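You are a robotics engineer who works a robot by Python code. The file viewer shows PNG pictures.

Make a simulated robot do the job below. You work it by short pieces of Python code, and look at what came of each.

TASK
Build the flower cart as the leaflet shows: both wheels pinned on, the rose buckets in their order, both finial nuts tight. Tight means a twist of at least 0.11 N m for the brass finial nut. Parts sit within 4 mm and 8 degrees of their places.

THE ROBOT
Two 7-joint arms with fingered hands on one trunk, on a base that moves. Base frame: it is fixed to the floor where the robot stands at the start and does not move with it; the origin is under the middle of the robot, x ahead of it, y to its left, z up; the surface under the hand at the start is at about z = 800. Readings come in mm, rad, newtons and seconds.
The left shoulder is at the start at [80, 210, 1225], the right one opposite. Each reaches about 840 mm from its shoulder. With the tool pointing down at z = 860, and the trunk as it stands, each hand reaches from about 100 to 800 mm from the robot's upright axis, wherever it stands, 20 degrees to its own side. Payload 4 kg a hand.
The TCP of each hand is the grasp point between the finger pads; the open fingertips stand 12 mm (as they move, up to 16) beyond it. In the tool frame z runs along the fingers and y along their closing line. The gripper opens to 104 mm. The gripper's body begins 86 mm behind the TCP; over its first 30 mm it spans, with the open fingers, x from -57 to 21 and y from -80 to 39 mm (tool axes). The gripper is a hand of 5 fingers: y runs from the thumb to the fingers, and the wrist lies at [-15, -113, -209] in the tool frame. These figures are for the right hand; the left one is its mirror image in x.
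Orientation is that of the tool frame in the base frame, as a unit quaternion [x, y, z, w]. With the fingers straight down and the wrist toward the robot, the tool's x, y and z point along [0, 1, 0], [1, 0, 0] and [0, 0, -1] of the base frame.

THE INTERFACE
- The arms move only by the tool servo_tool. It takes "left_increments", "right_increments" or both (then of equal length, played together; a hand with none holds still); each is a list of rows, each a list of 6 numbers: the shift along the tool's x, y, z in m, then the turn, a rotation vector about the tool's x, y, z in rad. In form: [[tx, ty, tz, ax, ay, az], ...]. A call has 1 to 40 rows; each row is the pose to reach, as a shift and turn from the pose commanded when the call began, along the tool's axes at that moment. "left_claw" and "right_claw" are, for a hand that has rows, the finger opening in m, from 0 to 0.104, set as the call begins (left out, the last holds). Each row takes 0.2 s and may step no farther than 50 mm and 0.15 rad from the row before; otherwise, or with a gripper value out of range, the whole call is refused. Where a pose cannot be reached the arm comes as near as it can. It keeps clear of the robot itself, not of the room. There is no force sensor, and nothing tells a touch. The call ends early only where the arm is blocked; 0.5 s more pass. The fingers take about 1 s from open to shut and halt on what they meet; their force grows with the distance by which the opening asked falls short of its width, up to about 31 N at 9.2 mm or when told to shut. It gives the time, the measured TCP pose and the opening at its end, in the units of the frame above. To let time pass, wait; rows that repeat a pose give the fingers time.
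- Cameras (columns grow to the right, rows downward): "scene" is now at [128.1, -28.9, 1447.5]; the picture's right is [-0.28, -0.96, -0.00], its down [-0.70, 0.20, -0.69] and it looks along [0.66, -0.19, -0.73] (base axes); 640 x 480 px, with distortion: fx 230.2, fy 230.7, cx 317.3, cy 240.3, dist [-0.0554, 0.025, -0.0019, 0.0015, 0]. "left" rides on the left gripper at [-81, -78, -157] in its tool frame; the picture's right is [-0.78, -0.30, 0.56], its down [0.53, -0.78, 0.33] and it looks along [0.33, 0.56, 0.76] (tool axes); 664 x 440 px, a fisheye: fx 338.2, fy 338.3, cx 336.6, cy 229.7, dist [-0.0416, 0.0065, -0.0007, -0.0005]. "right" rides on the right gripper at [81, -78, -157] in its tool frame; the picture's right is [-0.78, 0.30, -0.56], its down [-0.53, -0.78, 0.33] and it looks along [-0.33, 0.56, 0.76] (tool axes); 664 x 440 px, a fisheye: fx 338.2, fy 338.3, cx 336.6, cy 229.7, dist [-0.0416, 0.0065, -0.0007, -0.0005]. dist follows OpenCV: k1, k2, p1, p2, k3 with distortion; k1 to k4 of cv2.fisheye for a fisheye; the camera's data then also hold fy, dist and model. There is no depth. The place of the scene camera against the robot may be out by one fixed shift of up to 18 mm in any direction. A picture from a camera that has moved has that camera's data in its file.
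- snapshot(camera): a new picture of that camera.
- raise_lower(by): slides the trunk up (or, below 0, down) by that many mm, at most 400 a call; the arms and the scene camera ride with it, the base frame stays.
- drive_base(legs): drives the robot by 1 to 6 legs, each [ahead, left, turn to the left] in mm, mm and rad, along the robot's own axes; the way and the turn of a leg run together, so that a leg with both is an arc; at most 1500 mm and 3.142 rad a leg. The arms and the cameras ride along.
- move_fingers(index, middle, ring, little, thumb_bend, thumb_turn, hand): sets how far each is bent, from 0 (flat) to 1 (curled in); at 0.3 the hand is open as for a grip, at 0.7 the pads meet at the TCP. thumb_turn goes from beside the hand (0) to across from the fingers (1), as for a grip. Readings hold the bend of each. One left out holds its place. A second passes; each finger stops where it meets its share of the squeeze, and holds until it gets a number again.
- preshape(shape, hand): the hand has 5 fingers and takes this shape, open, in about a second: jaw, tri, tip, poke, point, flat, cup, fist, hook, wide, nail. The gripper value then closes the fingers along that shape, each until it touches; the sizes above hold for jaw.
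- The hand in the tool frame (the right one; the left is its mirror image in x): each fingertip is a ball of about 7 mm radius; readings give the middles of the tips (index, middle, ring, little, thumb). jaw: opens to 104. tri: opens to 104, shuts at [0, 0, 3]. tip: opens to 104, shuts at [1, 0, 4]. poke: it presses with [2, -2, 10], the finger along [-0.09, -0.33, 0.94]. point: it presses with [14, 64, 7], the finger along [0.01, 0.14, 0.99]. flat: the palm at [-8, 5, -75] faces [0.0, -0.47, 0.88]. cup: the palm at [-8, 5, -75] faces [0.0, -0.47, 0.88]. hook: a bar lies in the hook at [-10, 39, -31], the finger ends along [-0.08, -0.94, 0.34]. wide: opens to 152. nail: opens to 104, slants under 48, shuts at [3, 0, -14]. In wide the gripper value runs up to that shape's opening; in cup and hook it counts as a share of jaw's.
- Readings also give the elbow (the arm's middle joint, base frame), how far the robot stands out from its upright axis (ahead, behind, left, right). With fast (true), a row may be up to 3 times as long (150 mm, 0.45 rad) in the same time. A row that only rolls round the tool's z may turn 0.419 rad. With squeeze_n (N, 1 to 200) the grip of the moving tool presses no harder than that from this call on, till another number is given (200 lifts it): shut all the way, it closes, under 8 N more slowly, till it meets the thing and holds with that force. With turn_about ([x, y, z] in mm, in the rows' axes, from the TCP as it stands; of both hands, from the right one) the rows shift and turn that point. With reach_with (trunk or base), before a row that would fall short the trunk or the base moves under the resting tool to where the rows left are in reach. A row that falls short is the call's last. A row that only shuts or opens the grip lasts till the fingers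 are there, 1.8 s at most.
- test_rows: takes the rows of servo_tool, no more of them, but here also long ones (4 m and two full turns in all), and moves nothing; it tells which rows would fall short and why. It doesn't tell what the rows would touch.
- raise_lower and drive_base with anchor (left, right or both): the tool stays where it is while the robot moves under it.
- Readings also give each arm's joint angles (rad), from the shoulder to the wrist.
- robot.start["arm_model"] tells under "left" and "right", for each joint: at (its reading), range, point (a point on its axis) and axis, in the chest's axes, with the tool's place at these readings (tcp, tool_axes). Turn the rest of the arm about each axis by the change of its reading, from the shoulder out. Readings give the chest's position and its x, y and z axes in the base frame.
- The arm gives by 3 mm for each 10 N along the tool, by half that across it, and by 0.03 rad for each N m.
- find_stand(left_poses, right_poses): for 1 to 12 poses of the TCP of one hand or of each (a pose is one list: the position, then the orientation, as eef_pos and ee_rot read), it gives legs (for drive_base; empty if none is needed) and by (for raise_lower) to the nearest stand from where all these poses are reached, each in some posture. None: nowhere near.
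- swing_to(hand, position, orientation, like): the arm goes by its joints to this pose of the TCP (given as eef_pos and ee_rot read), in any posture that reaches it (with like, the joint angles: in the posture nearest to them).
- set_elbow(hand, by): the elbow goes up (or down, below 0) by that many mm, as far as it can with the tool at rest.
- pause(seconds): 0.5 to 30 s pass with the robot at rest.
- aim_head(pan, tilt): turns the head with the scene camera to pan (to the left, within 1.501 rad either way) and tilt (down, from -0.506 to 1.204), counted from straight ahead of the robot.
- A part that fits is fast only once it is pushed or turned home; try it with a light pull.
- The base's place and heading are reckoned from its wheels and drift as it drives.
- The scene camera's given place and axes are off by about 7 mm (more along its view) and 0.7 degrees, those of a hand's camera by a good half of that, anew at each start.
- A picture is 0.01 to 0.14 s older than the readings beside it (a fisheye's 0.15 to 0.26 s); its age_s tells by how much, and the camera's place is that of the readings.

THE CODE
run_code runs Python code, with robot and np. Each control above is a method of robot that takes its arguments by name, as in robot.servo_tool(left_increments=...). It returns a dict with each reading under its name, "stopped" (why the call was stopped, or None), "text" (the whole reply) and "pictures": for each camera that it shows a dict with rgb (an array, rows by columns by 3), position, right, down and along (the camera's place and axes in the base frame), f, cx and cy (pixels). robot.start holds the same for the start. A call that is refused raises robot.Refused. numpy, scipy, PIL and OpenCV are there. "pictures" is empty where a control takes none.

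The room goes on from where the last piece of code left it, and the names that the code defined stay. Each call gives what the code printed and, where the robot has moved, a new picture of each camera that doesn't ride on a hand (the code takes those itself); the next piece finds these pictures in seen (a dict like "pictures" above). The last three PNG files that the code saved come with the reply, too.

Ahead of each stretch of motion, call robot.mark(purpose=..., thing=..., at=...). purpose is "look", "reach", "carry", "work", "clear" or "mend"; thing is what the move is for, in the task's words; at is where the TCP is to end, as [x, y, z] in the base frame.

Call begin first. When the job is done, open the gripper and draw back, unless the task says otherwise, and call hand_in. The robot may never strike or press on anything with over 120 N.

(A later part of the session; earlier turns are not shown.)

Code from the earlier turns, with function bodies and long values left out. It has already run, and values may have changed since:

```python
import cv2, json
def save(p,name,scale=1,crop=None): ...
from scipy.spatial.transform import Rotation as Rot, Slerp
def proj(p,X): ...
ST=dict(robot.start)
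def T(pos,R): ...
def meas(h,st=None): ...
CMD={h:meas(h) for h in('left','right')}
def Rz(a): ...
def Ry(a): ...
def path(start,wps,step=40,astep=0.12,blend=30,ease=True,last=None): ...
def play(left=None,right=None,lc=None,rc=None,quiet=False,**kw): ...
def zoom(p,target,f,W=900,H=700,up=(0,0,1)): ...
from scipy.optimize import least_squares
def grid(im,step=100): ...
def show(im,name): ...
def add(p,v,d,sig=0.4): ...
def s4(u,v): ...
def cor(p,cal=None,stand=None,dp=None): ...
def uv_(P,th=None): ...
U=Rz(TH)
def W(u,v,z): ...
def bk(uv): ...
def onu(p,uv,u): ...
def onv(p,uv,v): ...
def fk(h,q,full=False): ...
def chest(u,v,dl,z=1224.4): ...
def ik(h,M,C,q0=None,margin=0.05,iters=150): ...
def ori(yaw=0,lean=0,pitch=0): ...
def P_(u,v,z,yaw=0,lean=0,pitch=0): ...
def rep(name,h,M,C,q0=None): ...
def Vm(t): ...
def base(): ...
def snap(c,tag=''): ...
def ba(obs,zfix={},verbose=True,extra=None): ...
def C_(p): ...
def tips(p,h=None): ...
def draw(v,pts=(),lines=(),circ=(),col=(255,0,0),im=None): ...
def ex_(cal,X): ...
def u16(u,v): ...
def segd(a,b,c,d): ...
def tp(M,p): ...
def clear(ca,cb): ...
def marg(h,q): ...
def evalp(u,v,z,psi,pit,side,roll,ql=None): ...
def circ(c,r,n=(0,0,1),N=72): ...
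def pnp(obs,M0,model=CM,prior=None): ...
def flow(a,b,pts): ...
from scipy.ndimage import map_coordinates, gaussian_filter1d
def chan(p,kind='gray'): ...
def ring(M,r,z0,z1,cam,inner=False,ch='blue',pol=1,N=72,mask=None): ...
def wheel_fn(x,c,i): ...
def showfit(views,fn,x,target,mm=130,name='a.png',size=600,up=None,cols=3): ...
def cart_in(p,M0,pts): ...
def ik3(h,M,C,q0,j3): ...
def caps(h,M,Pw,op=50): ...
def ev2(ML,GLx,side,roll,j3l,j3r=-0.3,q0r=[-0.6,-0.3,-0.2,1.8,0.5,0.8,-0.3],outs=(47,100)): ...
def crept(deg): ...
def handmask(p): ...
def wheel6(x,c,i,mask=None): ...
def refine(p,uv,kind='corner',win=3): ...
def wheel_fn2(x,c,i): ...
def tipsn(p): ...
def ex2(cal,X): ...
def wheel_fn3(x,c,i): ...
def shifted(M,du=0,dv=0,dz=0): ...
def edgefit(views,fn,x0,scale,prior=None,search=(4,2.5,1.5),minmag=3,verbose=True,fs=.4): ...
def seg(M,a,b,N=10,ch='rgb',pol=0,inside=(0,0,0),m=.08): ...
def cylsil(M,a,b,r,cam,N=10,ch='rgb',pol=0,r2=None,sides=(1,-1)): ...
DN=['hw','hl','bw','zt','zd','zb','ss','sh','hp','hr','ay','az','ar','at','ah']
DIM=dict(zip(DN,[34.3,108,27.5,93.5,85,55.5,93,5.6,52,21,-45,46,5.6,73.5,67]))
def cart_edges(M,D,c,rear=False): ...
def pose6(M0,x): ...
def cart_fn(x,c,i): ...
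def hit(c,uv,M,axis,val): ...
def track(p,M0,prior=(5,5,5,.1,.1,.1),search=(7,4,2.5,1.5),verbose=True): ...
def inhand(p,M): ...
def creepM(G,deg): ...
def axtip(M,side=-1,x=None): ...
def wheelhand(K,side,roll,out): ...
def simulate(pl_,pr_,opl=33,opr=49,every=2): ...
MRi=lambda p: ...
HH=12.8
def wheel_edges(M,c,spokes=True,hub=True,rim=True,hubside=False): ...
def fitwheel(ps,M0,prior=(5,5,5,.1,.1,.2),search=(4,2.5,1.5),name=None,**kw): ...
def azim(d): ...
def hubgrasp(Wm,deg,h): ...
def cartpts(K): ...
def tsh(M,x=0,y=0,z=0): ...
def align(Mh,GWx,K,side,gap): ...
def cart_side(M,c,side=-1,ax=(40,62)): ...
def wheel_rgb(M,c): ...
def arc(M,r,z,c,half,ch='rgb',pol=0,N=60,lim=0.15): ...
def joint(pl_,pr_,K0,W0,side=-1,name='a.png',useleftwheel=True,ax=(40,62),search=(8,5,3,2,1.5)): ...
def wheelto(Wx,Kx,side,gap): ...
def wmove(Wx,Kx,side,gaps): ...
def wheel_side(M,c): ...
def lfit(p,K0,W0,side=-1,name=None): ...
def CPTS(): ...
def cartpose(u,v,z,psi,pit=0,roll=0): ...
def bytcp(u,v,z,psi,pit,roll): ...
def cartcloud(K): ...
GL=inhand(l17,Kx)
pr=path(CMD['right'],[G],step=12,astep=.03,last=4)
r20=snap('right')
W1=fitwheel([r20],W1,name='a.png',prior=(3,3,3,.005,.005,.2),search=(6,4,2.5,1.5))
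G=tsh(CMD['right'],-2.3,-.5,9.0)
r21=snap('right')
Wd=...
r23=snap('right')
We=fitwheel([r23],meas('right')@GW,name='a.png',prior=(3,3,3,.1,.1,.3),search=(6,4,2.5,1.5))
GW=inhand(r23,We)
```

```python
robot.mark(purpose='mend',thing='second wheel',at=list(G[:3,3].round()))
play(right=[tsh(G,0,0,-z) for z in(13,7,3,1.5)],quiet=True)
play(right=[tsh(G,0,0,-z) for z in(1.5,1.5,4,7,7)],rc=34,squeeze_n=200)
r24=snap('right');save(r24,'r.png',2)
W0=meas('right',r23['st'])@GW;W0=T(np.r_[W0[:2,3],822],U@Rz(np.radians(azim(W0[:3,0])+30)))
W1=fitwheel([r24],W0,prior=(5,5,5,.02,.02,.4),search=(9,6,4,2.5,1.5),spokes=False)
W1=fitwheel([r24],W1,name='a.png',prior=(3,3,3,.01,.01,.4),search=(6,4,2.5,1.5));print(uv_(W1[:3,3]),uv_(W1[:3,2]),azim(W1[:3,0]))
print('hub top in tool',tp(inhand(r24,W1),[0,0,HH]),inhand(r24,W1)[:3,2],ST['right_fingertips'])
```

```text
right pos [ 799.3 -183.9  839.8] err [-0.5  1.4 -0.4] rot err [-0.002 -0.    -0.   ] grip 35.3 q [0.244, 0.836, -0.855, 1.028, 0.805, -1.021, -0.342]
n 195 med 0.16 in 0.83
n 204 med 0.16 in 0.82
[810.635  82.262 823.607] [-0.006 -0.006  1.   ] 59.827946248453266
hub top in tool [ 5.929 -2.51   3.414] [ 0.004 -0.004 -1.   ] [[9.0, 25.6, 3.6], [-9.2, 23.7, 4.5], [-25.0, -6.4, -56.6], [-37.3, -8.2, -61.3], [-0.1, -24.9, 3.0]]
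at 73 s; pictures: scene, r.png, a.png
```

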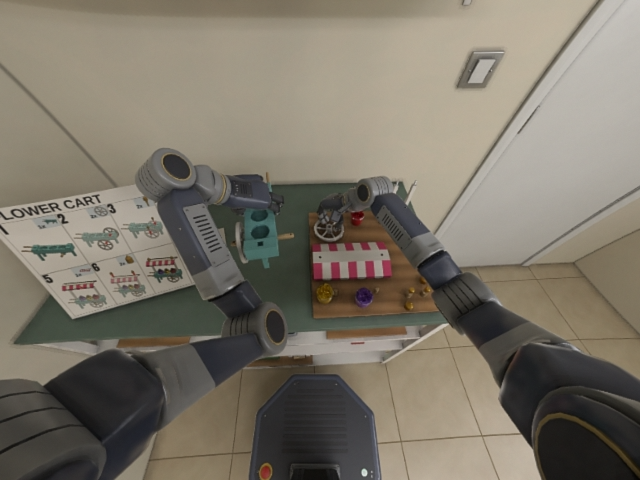

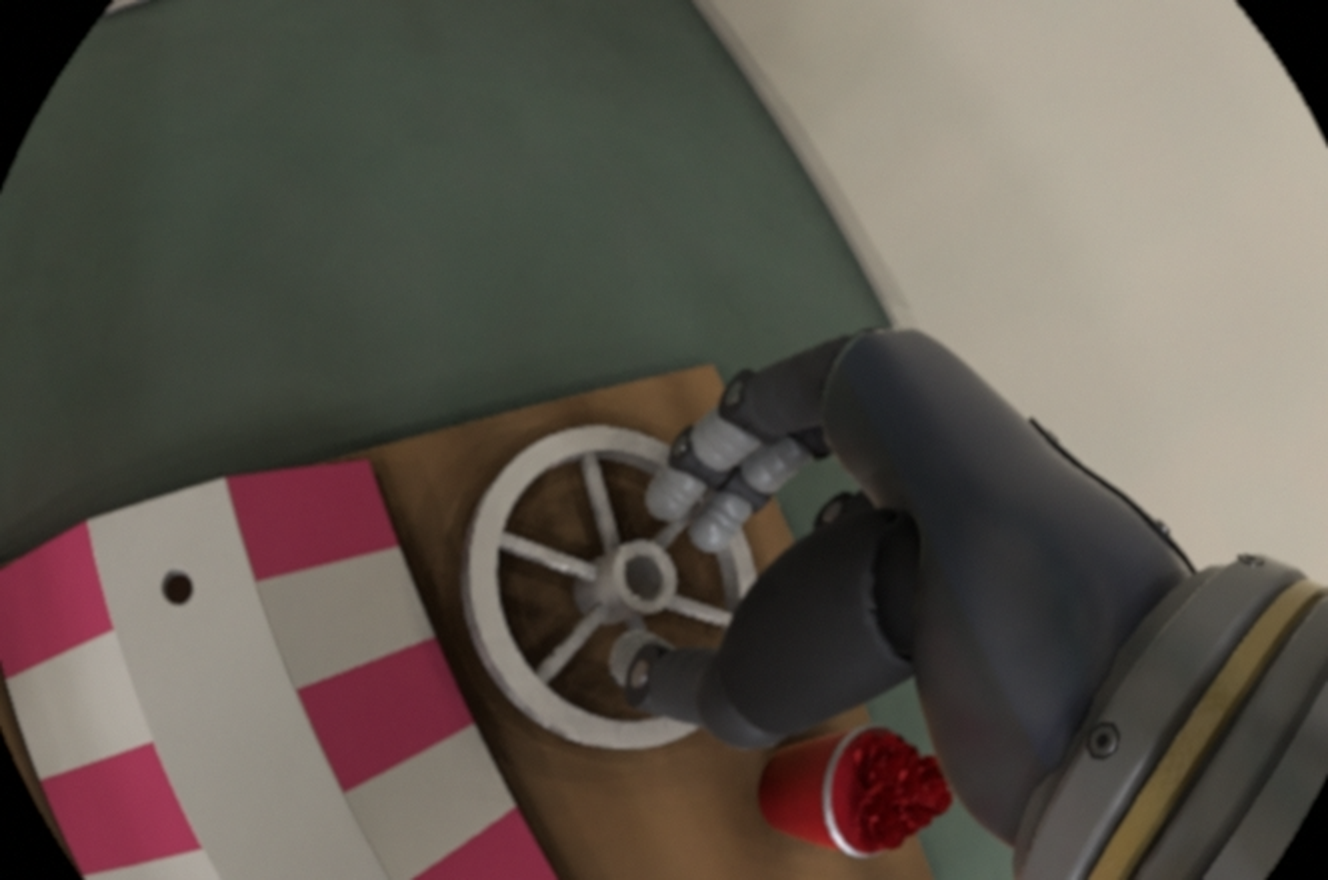

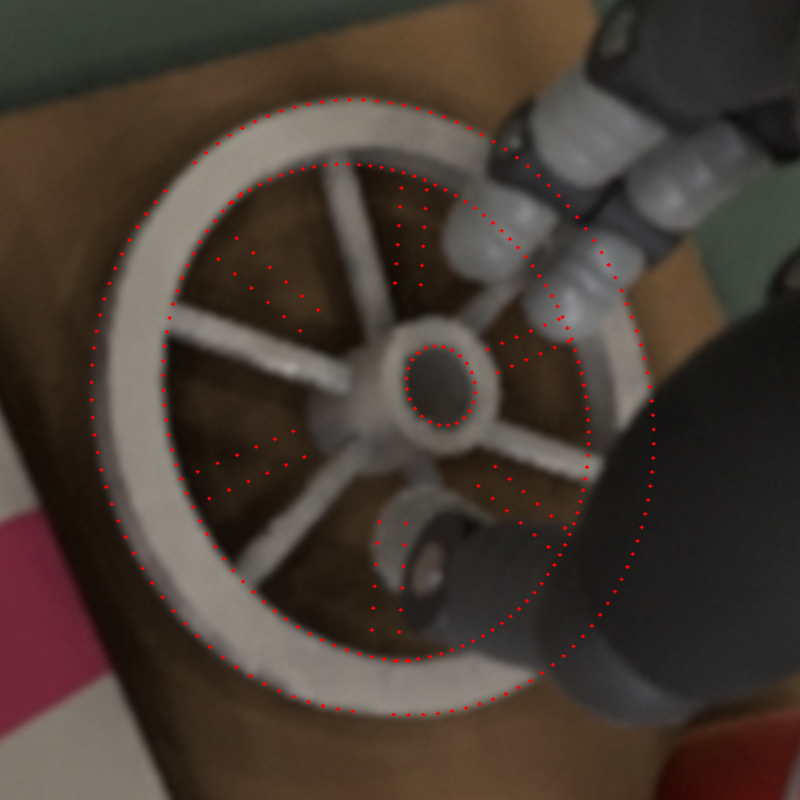

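```python
G=tsh(CMD['right'],4.8,-1.8,5.2)
play(right=[tsh(CMD['right'],4.5,-1.6,1.5),G,G],quiet=True)
r25=snap('right')
W1=W1@T([0,0,0],Rz(np.radians(22)))
Wd=fitwheel([r25],W1,prior=(3,3,3,.05,.05,.2),search=(5,3,1.5));GW=inhand(r25,Wd)
print('before closing: hub top in tool',tp(GW,[0,0,HH]),GW[:3,2])
assert -3<tp(GW,[0,0,HH])[2]<1
play(right=[G]*3,rc=12.5);print(ST['right_fingertips'],ST['right_bend'])
r26=snap('right')
Wd=fitwheel([r26],Wd,prior=(3,3,3,.1,.1,.3),search=(6,4,2.5,1.5));GW=inhand(r26,Wd)
print('hub top in tool',tp(GW,[0,0,HH]),GW[:3,2])
robot.mark(purpose='carry',thing='second wheel',at=list(tsh(G,0,0,-20)[:3,3].round()))
play(right=[tsh(G,0,0,-z) for z in(1.5,4,8,13,17,20)]);print(ST['right_fingertips'],ST['right_bend'])
r27=snap('right');GW0=GW
We=fitwheel([r27],meas('right')@GW,name='a.png',prior=(3,3,3,.1,.1,.3),search=(6,4,2.5,1.5));GW=inhand(r27,We)
print('hub top in tool',tp(GW,[0,0,HH]),GW[:3,2],np.degrees(Rot.from_matrix(GW0[:3,:3].T@GW[:3,:3]).as_rotvec()))
```

```text
n 241 med 0.18 in 0.78
before closing: hub top in tool [ 3.038 -2.022  0.207] [ 0.001 -0.005 -1.   ]
right pos [ 797.3 -180.8  836.7] err [1.  0.7 1.7] rot err [-0.003  0.002 -0.   ] grip 14.8 q [0.257, 0.827, -0.883, 1.042, 0.805, -1.011, -0.326]
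[[10.2, 19.5, 3.5], [-9.4, 7.6, 1.3], [-25.1, -7.1, -62.5], [-36.2, -8.7, -68.1], [0.9, -7.7, 0.9]] [0.6, 0.71, 1.0, 1.0, 0.66, 1.0]
n 235 med 0.2 in 0.77
hub top in tool [ 7.054  3.376 -0.193] [ 0.023  0.112 -0.993]
right pos [ 796.1 -180.8  856.2] err [-0.2  0.8  1.2] rot err [-0.003  0.002  0.001] grip 13.5 q [0.262, 0.85, -0.874, 1.08, 0.803, -1.059, -0.302]
[[8.1, 15.8, 4.3], [-9.1, 12.6, 4.1], [-25.2, -4.2, -64.7], [-36.1, -6.1, -69.5], [-0.2, -13.1, 2.7]] [0.62, 0.66, 1.0, 1.0, 0.65, 1.0]
n 236 med 0.25 in 0.82
hub top in tool [3.36  1.103 0.41 ] [ 0.003 -0.007 -1.   ] [-3.336 -6.052  0.999]
at 78 s; pictures: scene, a.png
```

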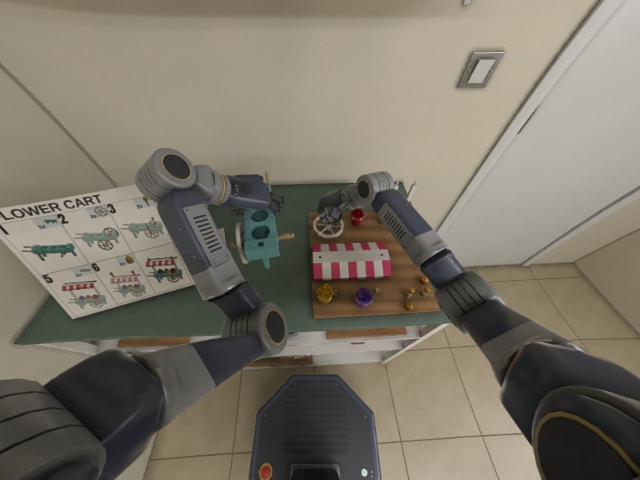

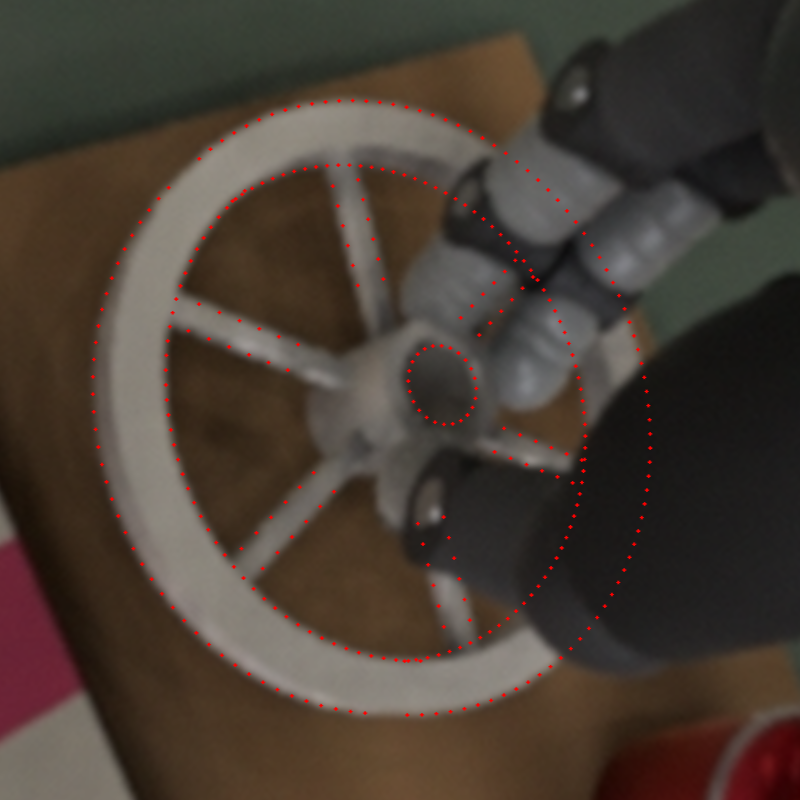

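```python
K=meas('left')@GL
MR2=align(wheelhand(K,1,-5,114),GW,K,1,15)
sl=Slerp([0,1],Rot.from_matrix([CMD['right'][:3,:3],MR2[:3,:3]]))
wr=[T(W(785,75,925),sl(.25).as_matrix()),T(W(715,90,968),sl(.8).as_matrix()),tsh(MR2,0,0,-15),MR2]
pr=path(CMD['right'],wr,step=25,astep=.1,blend=20)
print(min(np.linalg.norm(circ((p@GW)[:3,3],50,(p@GW)[:3,2])[:,None]-cartcloud(K)[None],axis=2).min() for p in pr))
simulate([CMD['left']],pr,opr=20,every=4)
robot.mark(purpose='carry',thing='second wheel',at=list(MR2[:3,3].round()))
play(right=pr+[pr[-1]])
l18=snap('left','pre wheel b');r28=snap('right','pre wheel b');s8=snap('scene');print(ST['right_fingertips'])
save(l18,'l.png',2);save(r28,'r.png',2);show(zoom(C_(s8),axtip(K,1),2200,900,700,up=W(1,0,0))['rgb'],'a.png')
```

```text
57.453372398841736
0 e 0 0 clr 108 ('f1', 'cam') Lq [-0.5  0.7  0.8  1.8  0.2 -1.9 -1.7] Rq [ 0.3  0.8 -0.8  1.1  0.9 -1.1 -0.3] Rwr [ 736.  -18. 1071.] Rcam [ 701.   81. 1026.]
4 e 0 0 clr 141 ('f2', 'f2') Lq [-0.5  0.7  0.8  1.8  0.2 -1.9 -1.7] Rq [ 0.4  0.8 -0.7  1.2  1.1 -1.2 -0.3] Rwr [ 726.  -82. 1096.] Rcam [ 696.   29. 1092.]
8 e 0 0 clr 120 ('f2', 'f2') Lq [-0.5  0.7  0.8  1.8  0.2 -1.9 -1.7] Rq [ 0.4  0.7 -0.6  1.2  1.3 -1.2 -0.2] Rwr [ 702. -121. 1060.] Rcam [ 683.  -14. 1098.]
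12 e 0 0 clr 107 ('f2', 'f2') Lq [-0.5  0.7  0.8  1.8  0.2 -1.9 -1.7] Rq [ 0.5  0.5 -0.5  1.3  1.5 -1.2 -0.1] Rwr [ 665. -138. 1012.] Rcam [ 663.  -50. 1085.]
16 e 0 0 clr 73 ('f2', 'f2') Lq [-0.5  0.7  0.8  1.8  0.2 -1.9 -1.7] Rq [ 0.4  0.2 -0.5  1.3  1.7 -1.1 -0.1] Rwr [616. -98. 949.] Rcam [ 632.  -39. 1046.]
18 e 0 0 clr 59 ('f2', 'f2') Lq [-0.5  0.7  0.8  1.8  0.2 -1.9 -1.7] Rq [ 0.4  0.2 -0.5  1.4  1.7 -1.1 -0.1] Rwr [608. -79. 942.] Rcam [ 626.  -23. 1040.]
right pos [693.1 -77.2 967.6] err [-1.4  1.3  0.3] rot err [-0.003 -0.001  0.006] grip 13.9 q [0.372, 0.204, -0.457, 1.37, 1.735, -1.063, -0.122]
[[9.4, 15.9, 4.1], [-9.1, 12.6, 4.1], [-24.6, -6.7, -61.3], [-36.9, -7.2, -66.8], [-0.8, -14.2, 2.5]]
at 83 s; pictures: scene, l.png, r.png, a.png
```

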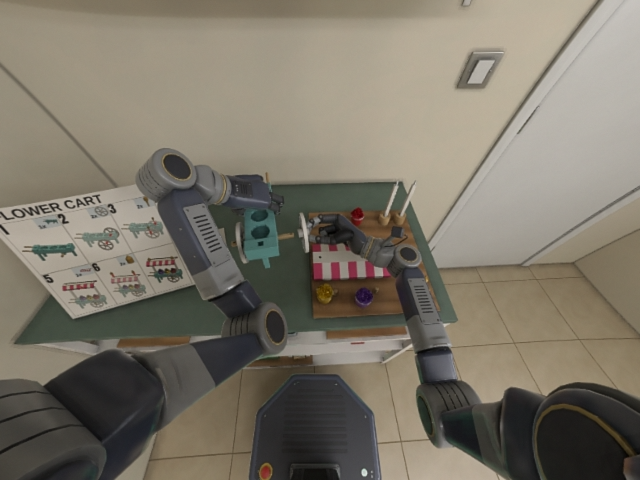

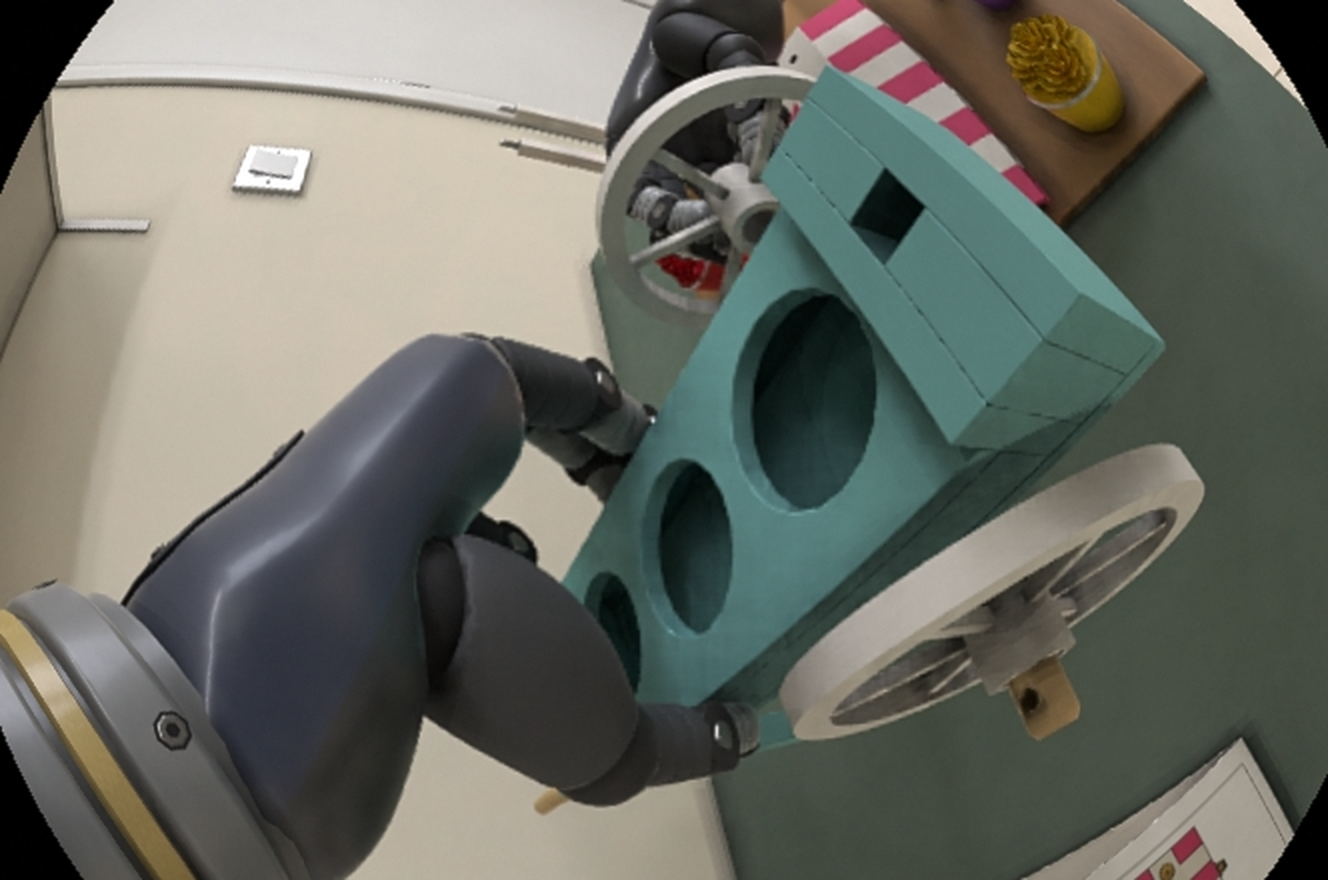

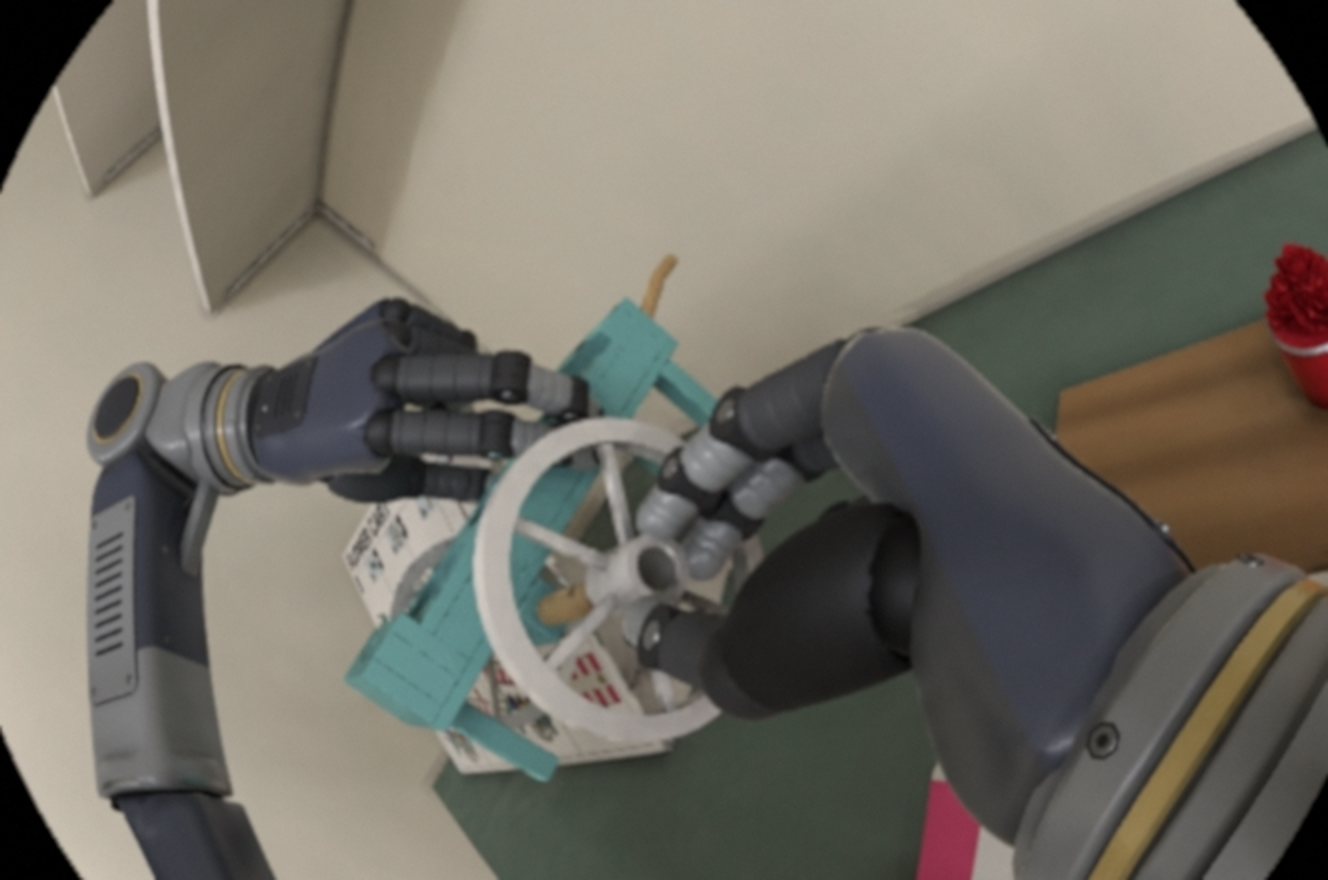

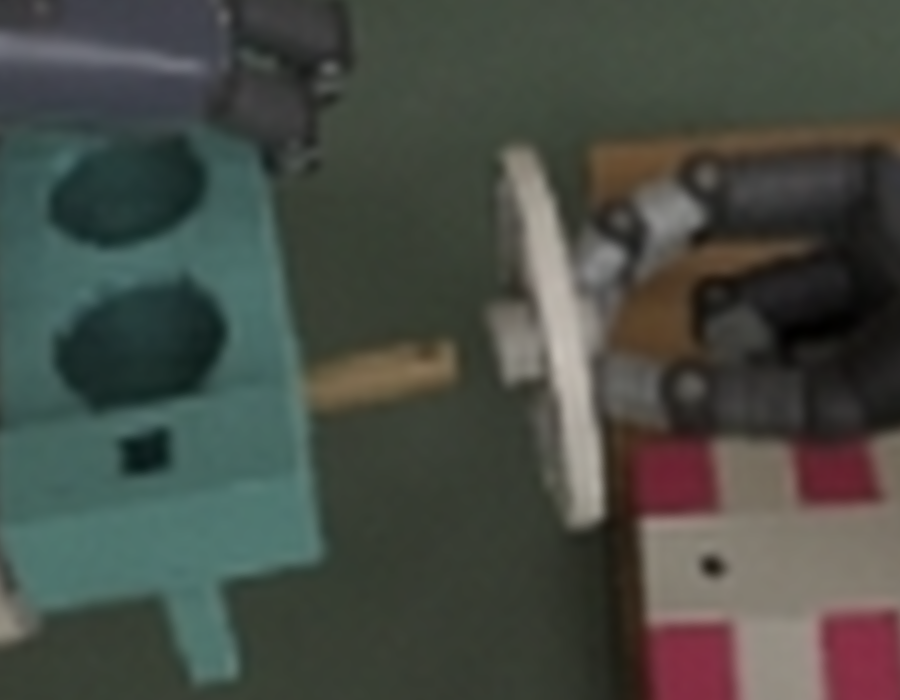

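```python
def boxhit(c,P,K,lo,hi):
    Ki=np.linalg.inv(K);o=tp(Ki,c['position']);d=P@Ki[:3,:3].T+Ki[:3,3]-o
    with np.errstate(divide='ignore',invalid='ignore'):
        t1=(np.array(lo)-o)/d;t2=(np.array(hi)-o)/d
    tn=np.minimum(t1,t2).max(1);tf=np.maximum(t1,t2).min(1);return (tn<tf)&(tn<.995)&(tf>0)
def darkmask(c,P,thr=62,r=3):
    g=cv2.erode(c['rgb'].max(2),np.ones((2*r+1,2*r+1),np.uint8));a=np.atleast_2d(proj(c,P))
    return map_coordinates(g,[a[:,1],a[:,0]],order=0,mode='nearest')<thr
def masked(fn,x0,views,maskfn):
    MK={}
    for i,c in enumerate(views):
        MK[i]=[~maskfn(c,i,j,E[0]) for j,E in enumerate(fn(x0,c,i))]
    return lambda x,c,i:[(E[0][m],E[1][m],E[2][m],E[3],E[4]) for E,m in zip(fn(x,c,i),MK[i])]
def wheel_in(M,c):
    E=[ring(M,49.5,-4.2,4.2,c,N=120,ch='rgb',pol=0),ring(M,42,-4.2,4.2,c,True,N=100,ch='rgb',pol=0),ring(M,6.2,-HH,-HH,c,True,N=24,ch='rgb',pol=0)]
    for k in range(6):
        d=np.array([np.cos(k*np.pi/3),np.sin(k*np.pi/3),0]);E+=cylsil(M,d*18,d*37,2.15,c,8)
    return E
def cart_far(M,c):
    hw,hl,bw,zt,zd,zb=[DIM[k] for k in DN[:6]];x=hw
    E=[seg(M,[x,-105,zb],[x,-60,zb],12),seg(M,[x,-30,zb],[x,105,zb],30,m=.02),seg(M,[-x,-78,zd],[-x,-10,zd],16),seg(M,[x,hl,zb],[x,hl,zt],8),seg(M,[x,hl,zt],[-x,hl,zt],10),seg(M,[-x,hl-bw,zt],[-x,hl,zt],6),
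       seg(M,[-x,-hl,zt],[-x,-hl+bw,zt],6),seg(M,[-x,-hl,zt],[-x,-hl,zb],8),seg(M,[-x,-hl,zb],[x,-hl,zb],10)]
    return E+cylsil(M,[38,DIM['ay'],DIM['az']],[60,DIM['ay'],DIM['az']],DIM['ar'],c,14,'rg',1)
def joint2(pl_,pr_,ps_,K0,W0,search=(6,4,3,2,1.5),name='a.png'):
    vs=[C_(pl_),C_(pr_),C_(ps_)];Kp=K0@T([0,DIM['ay'],DIM['az']],np.eye(3));Pi=T([0,-DIM['ay'],-DIM['az']],np.eye(3));Cn=T(W0[:3,3],np.eye(3));Cni=np.linalg.inv(Cn)
    def get(x): return pose6(Kp,x[:6])@Pi,pose6(W0,x[6:12]),pose6(Cn,x[12:18])@Cni,T(x[18:21],np.eye(3))
    gap=tp(np.linalg.inv(K0),tp(W0,[0,0,-HH]))[0]
    def fn(x,c,i):
        Kx,Wx,D,D2=get(x)
        if i==0: return wheel_in(Wx,c)+cart_edges(Kx,DIM,c)[:-2]+cylsil(Kx,[-64,DIM['ay'],DIM['az']],[-73,DIM['ay'],DIM['az']],DIM['ar'],c,8)
        if i==1: return wheel_rgb(D@Wx,c)+cart_far(D@Kx,c)
        return cylsil(D2@Kx,[40,DIM['ay'],DIM['az']],[min(72,gap-3),DIM['ay'],DIM['az']],DIM['ar'],c,8,'gray',1)+cylsil(D2@Wx,[0,0,-11],[0,0,-8],11,c,2,'gray',1)+[ring(D2@Wx,49.5,-4.2,4.2,c,N=40,ch='gray',pol=1)]
    def mf(c,i,j,P):
        if i==0 and j<15: return boxhit(c,P,K0,[-37,-109,55],[37,-77,96])|boxhit(c,P,K0,[-37,-109,55],[37,109,88])
        if i==1: return darkmask(c,P,45)
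        return np.zeros(len(P),bool)
    f2=masked(fn,np.zeros(21),vs,mf)
    x,_=edgefit(vs,f2,np.zeros(21),[1,1,1,.01,.01,.01]*3+[1,1,1],prior=[3,3,3,.05,.05,.05]+[2,2,2,.05,.05,.1]+[1.5,1.5,1.5,.007,.007,.007]+[3,3,3],search=search)
    Kx,Wx,D,D2=get(x);print('dx',x.round(3))
    Ki=np.linalg.inv(Kx);m=tp(Ki,tp(Wx,[0,0,-HH]))-[DIM['at'],DIM['ay'],DIM['az']];a=Ki[:3,:3]@Wx[:3,2]
    print('mouth - tip (cart axes)',m.round(2),'axis',a.round(3))
    showfit(vs,f2,x,axtip(Kx,1,60),mm=190,size=800,name=name,cols=2)
    return Kx,Wx,D
Kx,Wx=lfit(l18,meas('left')@GL,T(axtip(meas('left')@GL,-1,36+HH),(meas('left')@GL)[:3,:3]@Ry(-np.pi/2)));GL=inhand(l18,Kx)
Wr=fitwheel([r28],meas('right')@GW,prior=(3,3,3,.1,.1,.3));GW=inhand(r28,Wr);print(tp(GW,[0,0,HH]),GW[:3,2])
Kx,Wx,D=joint2(l18,r28,s8,Kx,Wr)
```

```text
n 371 med 0.23 in 0.81
[-0.192  0.542  0.477 -0.003 -0.001 -0.004  0.213 -0.192 -0.094  0.013  0.003  0.   ] mouth x [-35.9 -44.4  45.6]
n 219 med 0.3 in 0.74
[ 2.917  2.286 -0.356] [-0.003 -0.007 -1.   ]
n 709 med 0.24 in 0.81
dx [  0.073   0.148  -0.02    0.002  -0.002   0.002   2.57    0.004  -3.223   0.008   0.003  -0.007  -2.03   -2.676  -2.034  -0.002  -0.005  -0.001
  37.254 -13.525 -55.191]
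mouth - tip (cart axes) [11.59  0.83  1.11] axis [ 1.     0.016 -0.009]
at 83 s; pictures: a.png
```

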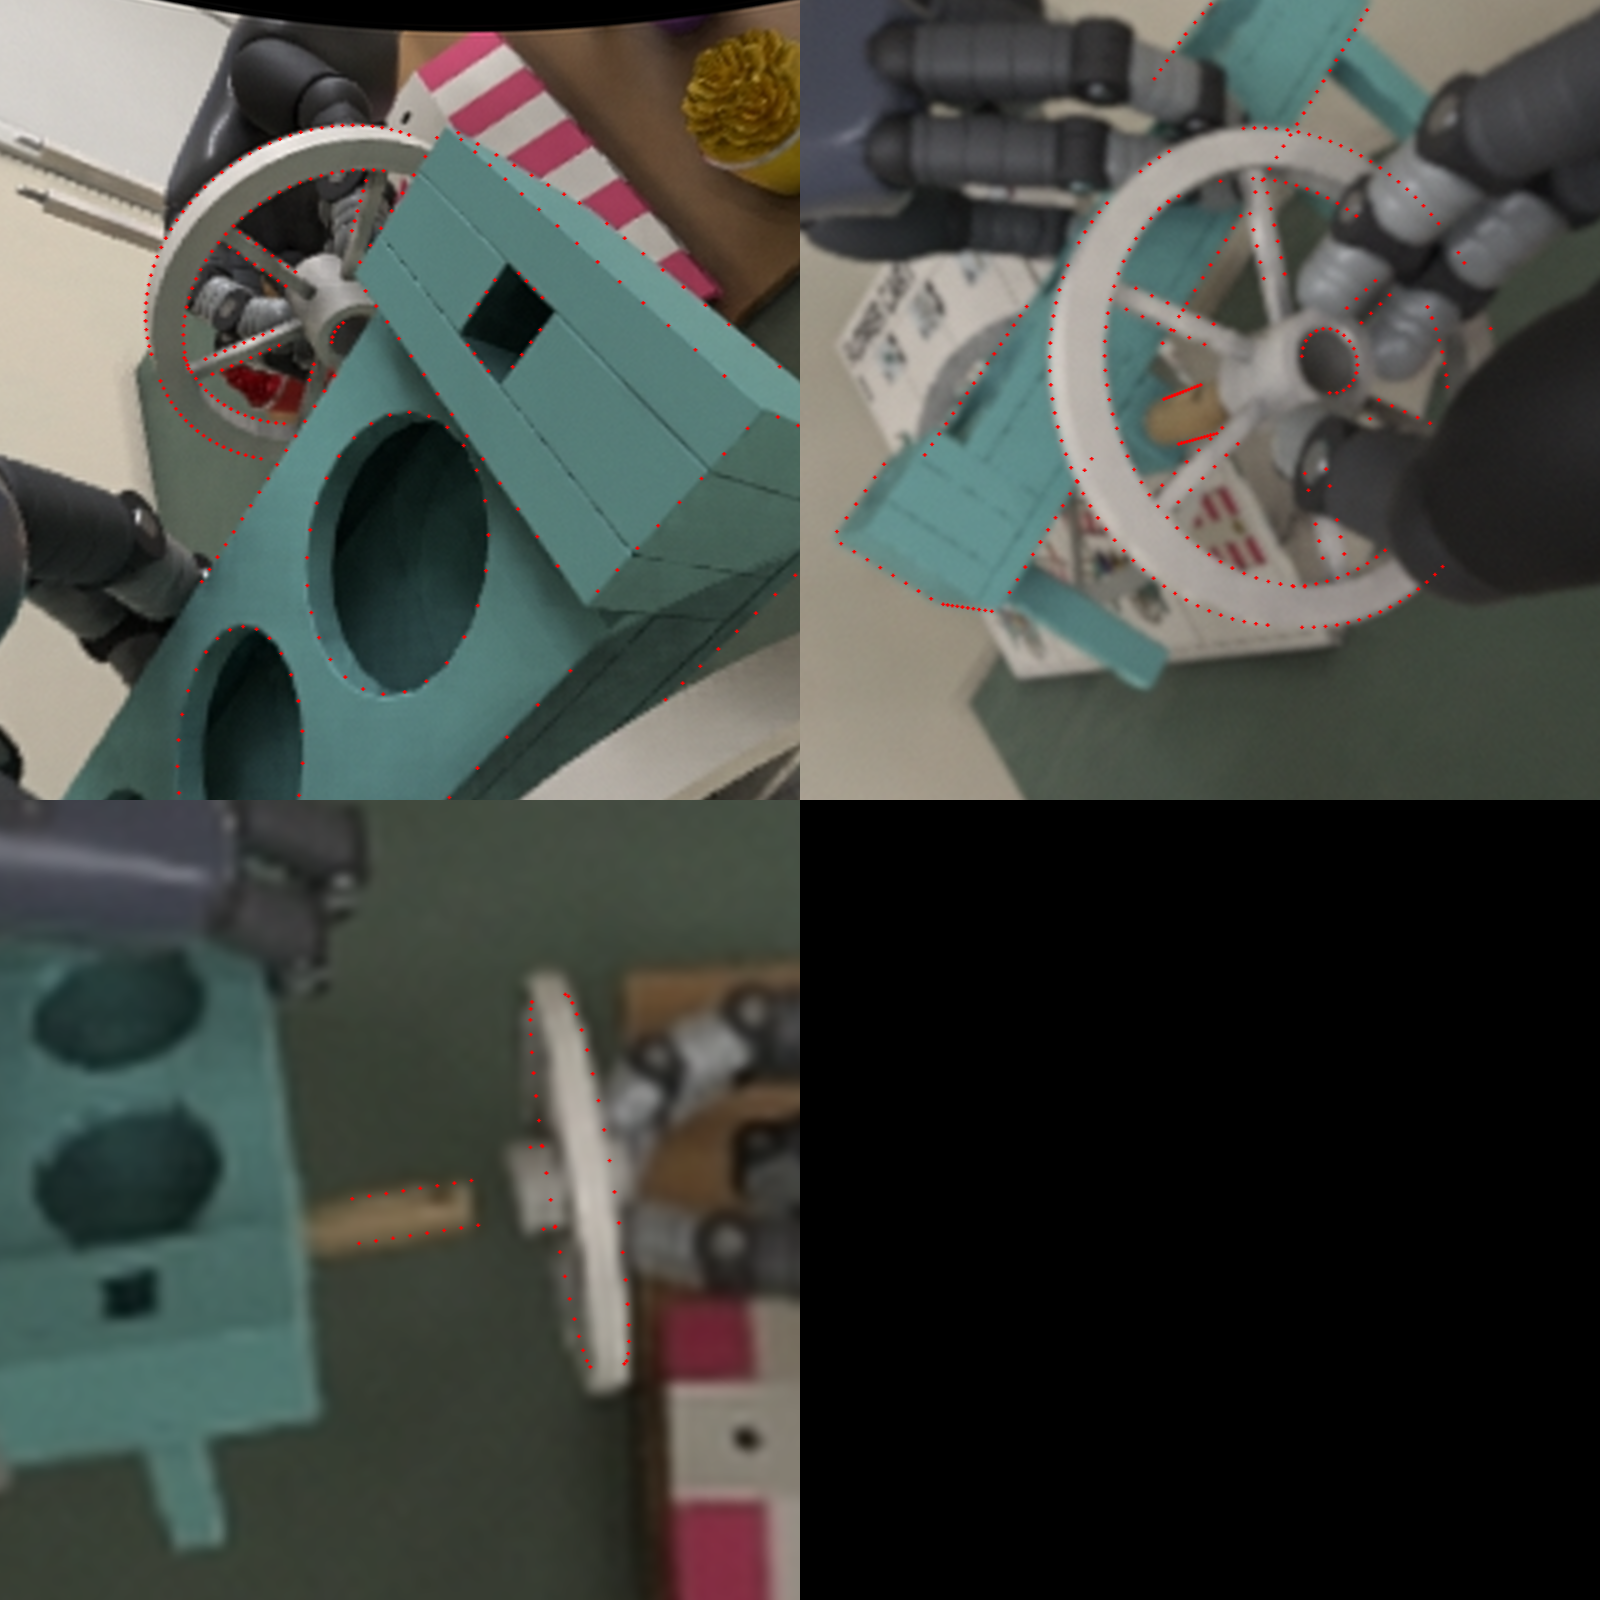

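```python
_ls=least_squares
def edgefit(views,fn,x0,scale,prior=None,search=(4,2.5,1.5),minmag=3,verbose=True,fs=.4):
    x=np.array(x0,float);xp=x.copy();cache={}
    for s in search:
        M=[]
        for i,c in enumerate(views):
            for j,(P,Q,Tn,ch,pol) in enumerate(fn(x,c,i)):
                if len(P)==0: continue
                key=(i,ch)
                if key not in cache: cache[key]=[c['rgb'][...,k].astype(float) for k in range(3)] if ch=='rgb' else [chan(c,ch)]
                a=np.atleast_2d(proj(c,P));t=np.atleast_2d(proj(c,P+Tn*.2))-a;t/=np.linalg.norm(t,axis=1,keepdims=True)+1e-9
                n=np.c_[-t[:,1],t[:,0]];sg=np.where(((np.atleast_2d(proj(c,Q))-a)*n).sum(1)<0,-1,1);n*=sg[:,None]
                g=np.arange(-s-1,s+1.01,.25);ds=[]
                for im in cache[key]:
                    pr=0
                    for o in(-1,0,1):
                        xy=a[:,None]+g[None,:,None]*n[:,None]+o*t[:,None]
                        pr=pr+map_coordinates(im,[xy[...,1],xy[...,0]],order=1,mode='nearest')/3
                    ds.append(gaussian_filter1d(pr,2.5,axis=1,order=1,mode='nearest')*4)
                d=np.sqrt(np.mean(np.square(ds),0)) if pol==0 else ds[0]*pol
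                dd=d[:,4:-4];k=dd.argmax(1)+4;r=np.arange(len(k));m=d[r,k]
                den=d[r,k-1]-2*m+d[r,k+1];off=np.where(den<-1e-9,.5*(d[r,k-1]-d[r,k+1])/np.minimum(den,-1e-9),0)
                H,Wd=c['rgb'].shape[:2]
                ok=(m>minmag)&(k>4)&(k<len(g)-5)&(a[:,0]>2)&(a[:,1]>2)&(a[:,0]<Wd-3)&(a[:,1]<H-3)
                if c['model']=='fisheye': ok&=np.hypot(a[:,0]-c['cx'],a[:,1]-c['cy'])<345
                M.append((i,j,a+(g[k]+np.clip(off,-1,1)*.25)[:,None]*n,n,ok))
        f=max(fs,s/5)
        def raw(y):
            r=[np.zeros(0)];cur={}
            for i,j,tg,n,ok in M:
                if i not in cur: cur[i]=fn(y,views[i],i)
                P=cur[i][j][0];r.append((((np.atleast_2d(proj(views[i],P))-tg)*n).sum(1))[ok])
            return np.concatenate(r)
        def res(y):
            r=raw(y);r=np.sign(r)*f*np.sqrt(np.log1p((r/f)**2))
            return r if prior is None else np.r_[r,(y-xp)/np.array(prior)*.5]
        sc=np.array(scale,float);xb=x.copy()
        sol=_ls(lambda z:res(xb+(z-1)*sc),np.ones(len(x)),diff_step=1e-4,max_nfev=25);x=xb+(sol.x-1)*sc
    r=raw(x)
    if verbose: print('n',len(r),'med',np.median(np.abs(r)).round(2),'in',(np.abs(r)<.6).mean().round(2))
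    return x,M
Kx,Wx,D=joint2(l18,r28,s8,Kx,Wx,search=(3,2,1.5))
Wd=wheelto(Wx,Kx,1,2.5);G=Wd@np.linalg.inv(Wx)@CMD['right']
robot.mark(purpose='carry',thing='second wheel',at=list(G[:3,3].round()))
play(right=path(CMD['right'],[G],step=5,astep=.02,ease=False)+[G])
l19=snap('left');r29=snap('right');s9=snap('scene')
Kx,Wx,D=joint2(l19,r29,s9,Kx,Wd,search=(5,3,2,1.5))
```

```text
n 683 med 0.25 in 0.81
dx [ 0.004 -0.004 -0.002 -0.     0.    -0.    -0.027  0.003 -0.087  0.002 -0.003  0.001 -1.953 -2.627 -2.003 -0.003 -0.005 -0.001 -2.267 -0.723 -2.74 ]
mouth - tip (cart axes) [11.5   0.84  1.14] axis [ 1.     0.015 -0.011]
right pos [694.5 -69.4 966.1] err [-0.2 -0.  -0.5] rot err [0.002 0.001 0.002] grip 13.8 q [0.358, 0.183, -0.464, 1.4, 1.714, -1.025, -0.112]
n 665 med 0.24 in 0.8
dx [-0.028 -0.09  -0.084 -0.001  0.    -0.001  1.098  0.982  0.162  0.028  0.006  0.    -2.167 -1.913 -2.309 -0.    -0.007  0.002 -1.714 -1.17  -3.267]
mouth - tip (cart axes) [ 2.69 -0.03  1.77] axis [ 1.     0.024 -0.016]
at 84 s; pictures: scene, a.png
```

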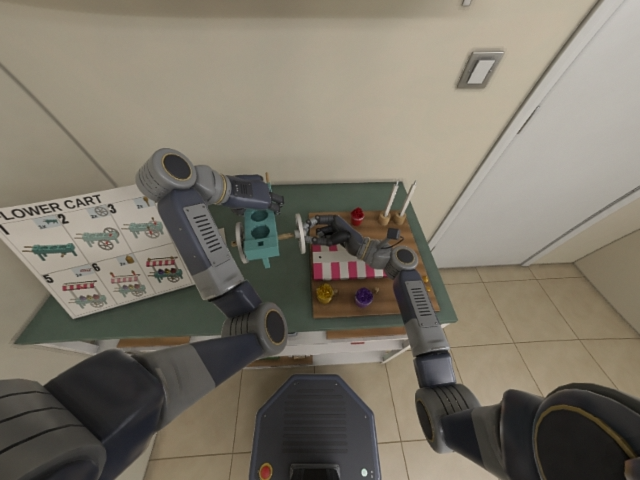

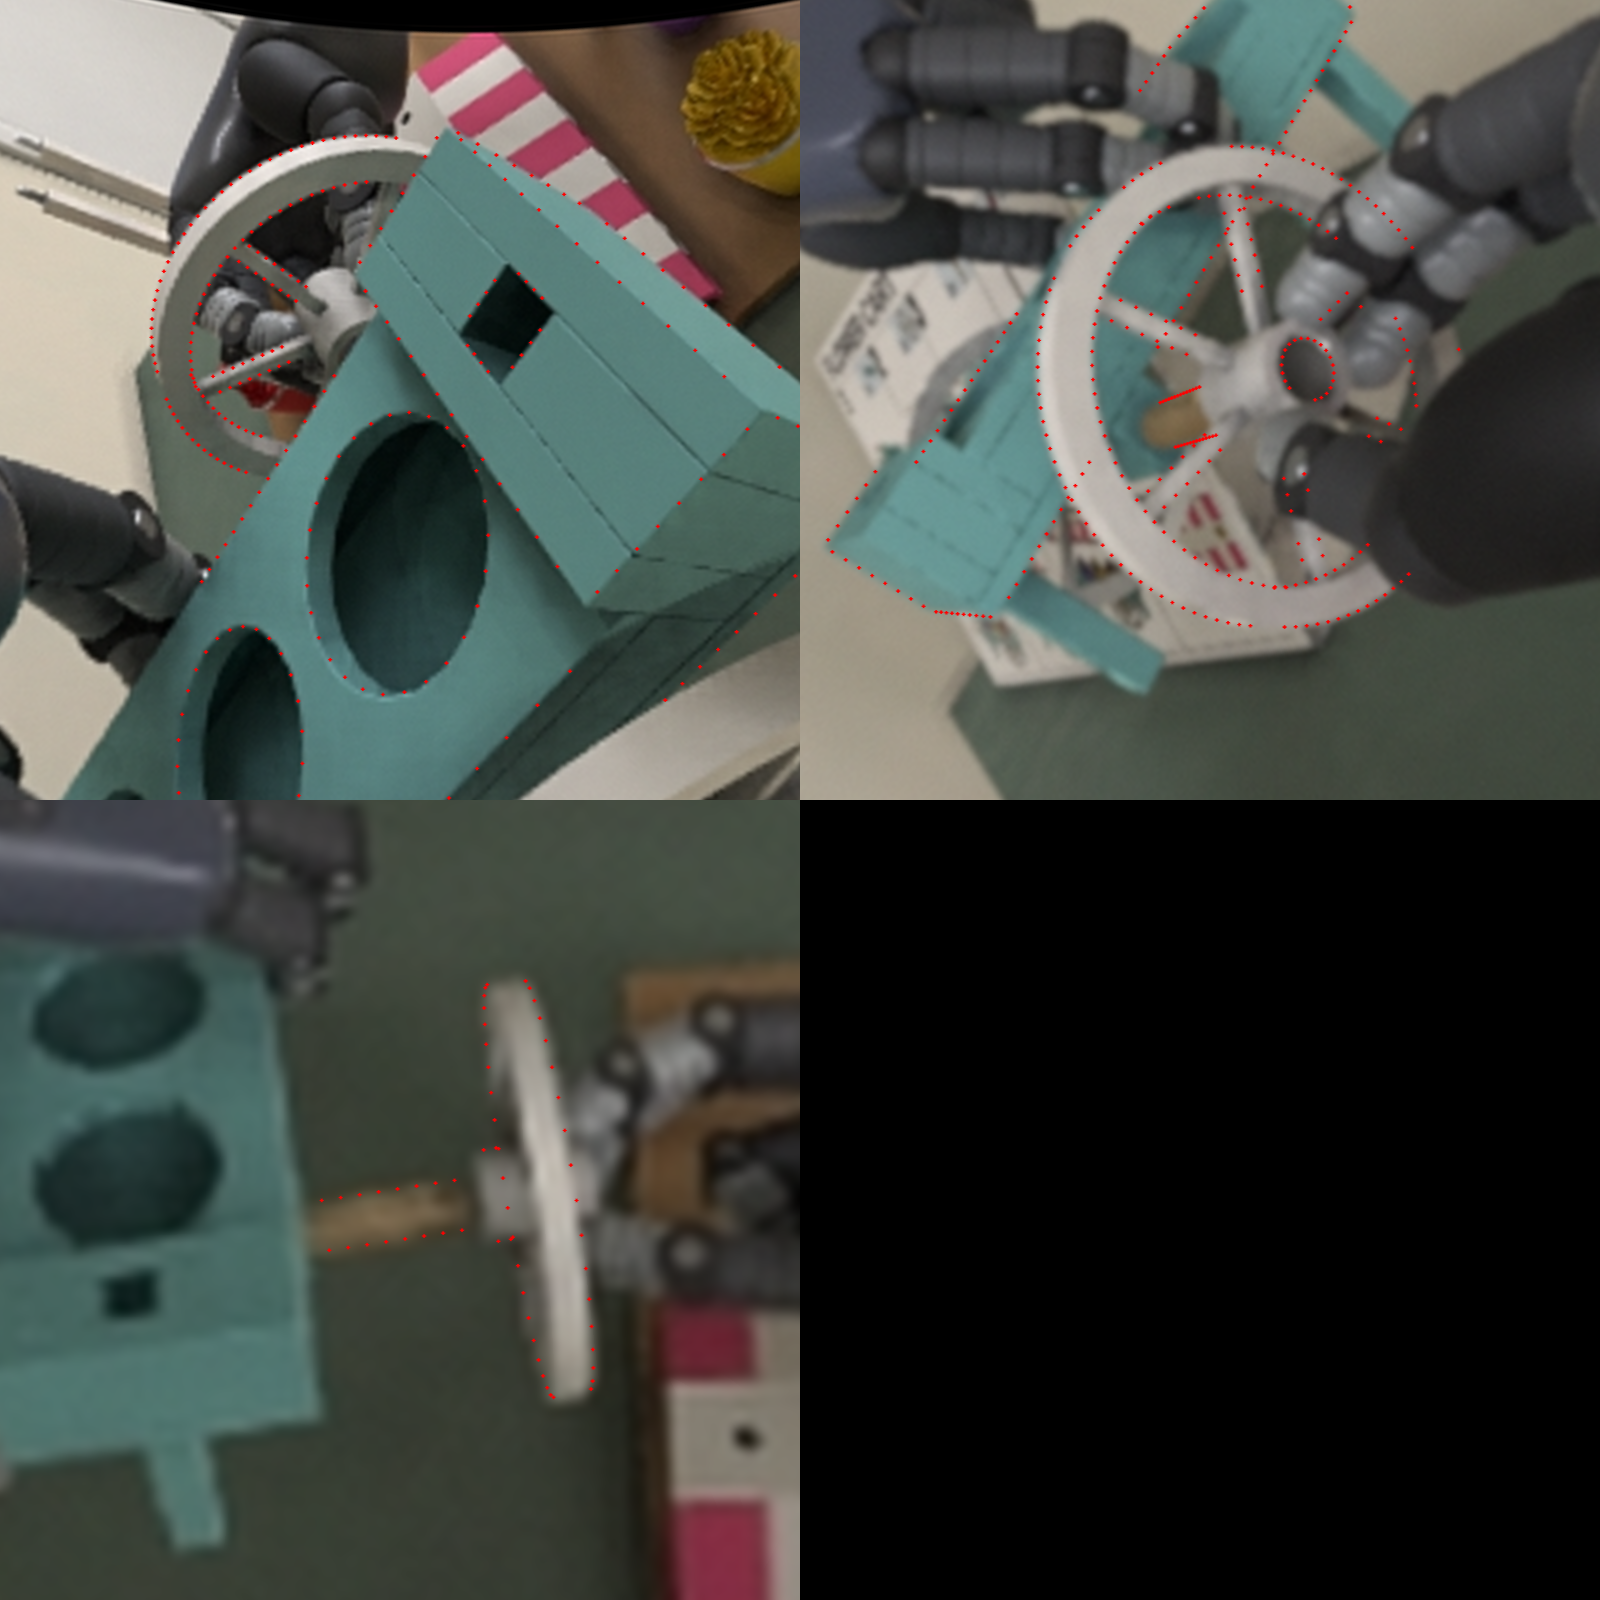

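```python
Wq=Wx.copy();Wq[:3,3]-=Kx[:3,2]*0.2
ps=wmove(Wq,Kx,1,[2.5,1.5,-0.5,-3,-6,-6]);Wd=wheelto(Wx,Kx,1,-6)
robot.mark(purpose='work',thing='second wheel onto axle',at=list(ps[-1][:3,3].round()))
play(right=ps)
l20=snap('left');r30=snap('right');s10=snap('scene');print(ST['right_fingertips'])
Kx,Wx,D=joint2(l20,r30,s10,Kx,Wd,search=(7,5,3,2,1.5))
```

```text
right pos [695.2 -59.  966.1] err [-0.2  1.7  0.6] rot err [-0.001 -0.004  0.004] grip 13.6 q [0.344, 0.157, -0.473, 1.435, 1.684, -0.972, -0.108]
[[9.2, 17.2, 4.1], [-8.9, 10.8, 3.1], [-24.3, -5.0, -64.2], [-37.2, -5.2, -69.0], [0.8, -11.7, 2.0]]
n 623 med 0.25 in 0.83
dx [-0.362  0.309 -0.48   0.009  0.002 -0.002  0.301 -0.398 -0.266 -0.037  0.045  0.017 -3.422 -2.239 -1.473 -0.002 -0.005 -0.    -2.332 -0.788 -2.444]
mouth - tip (cart axes) [-5.88  0.22 -0.17] axis [0.998 0.009 0.06 ]
at 86 s; pictures: scene, a.png
```

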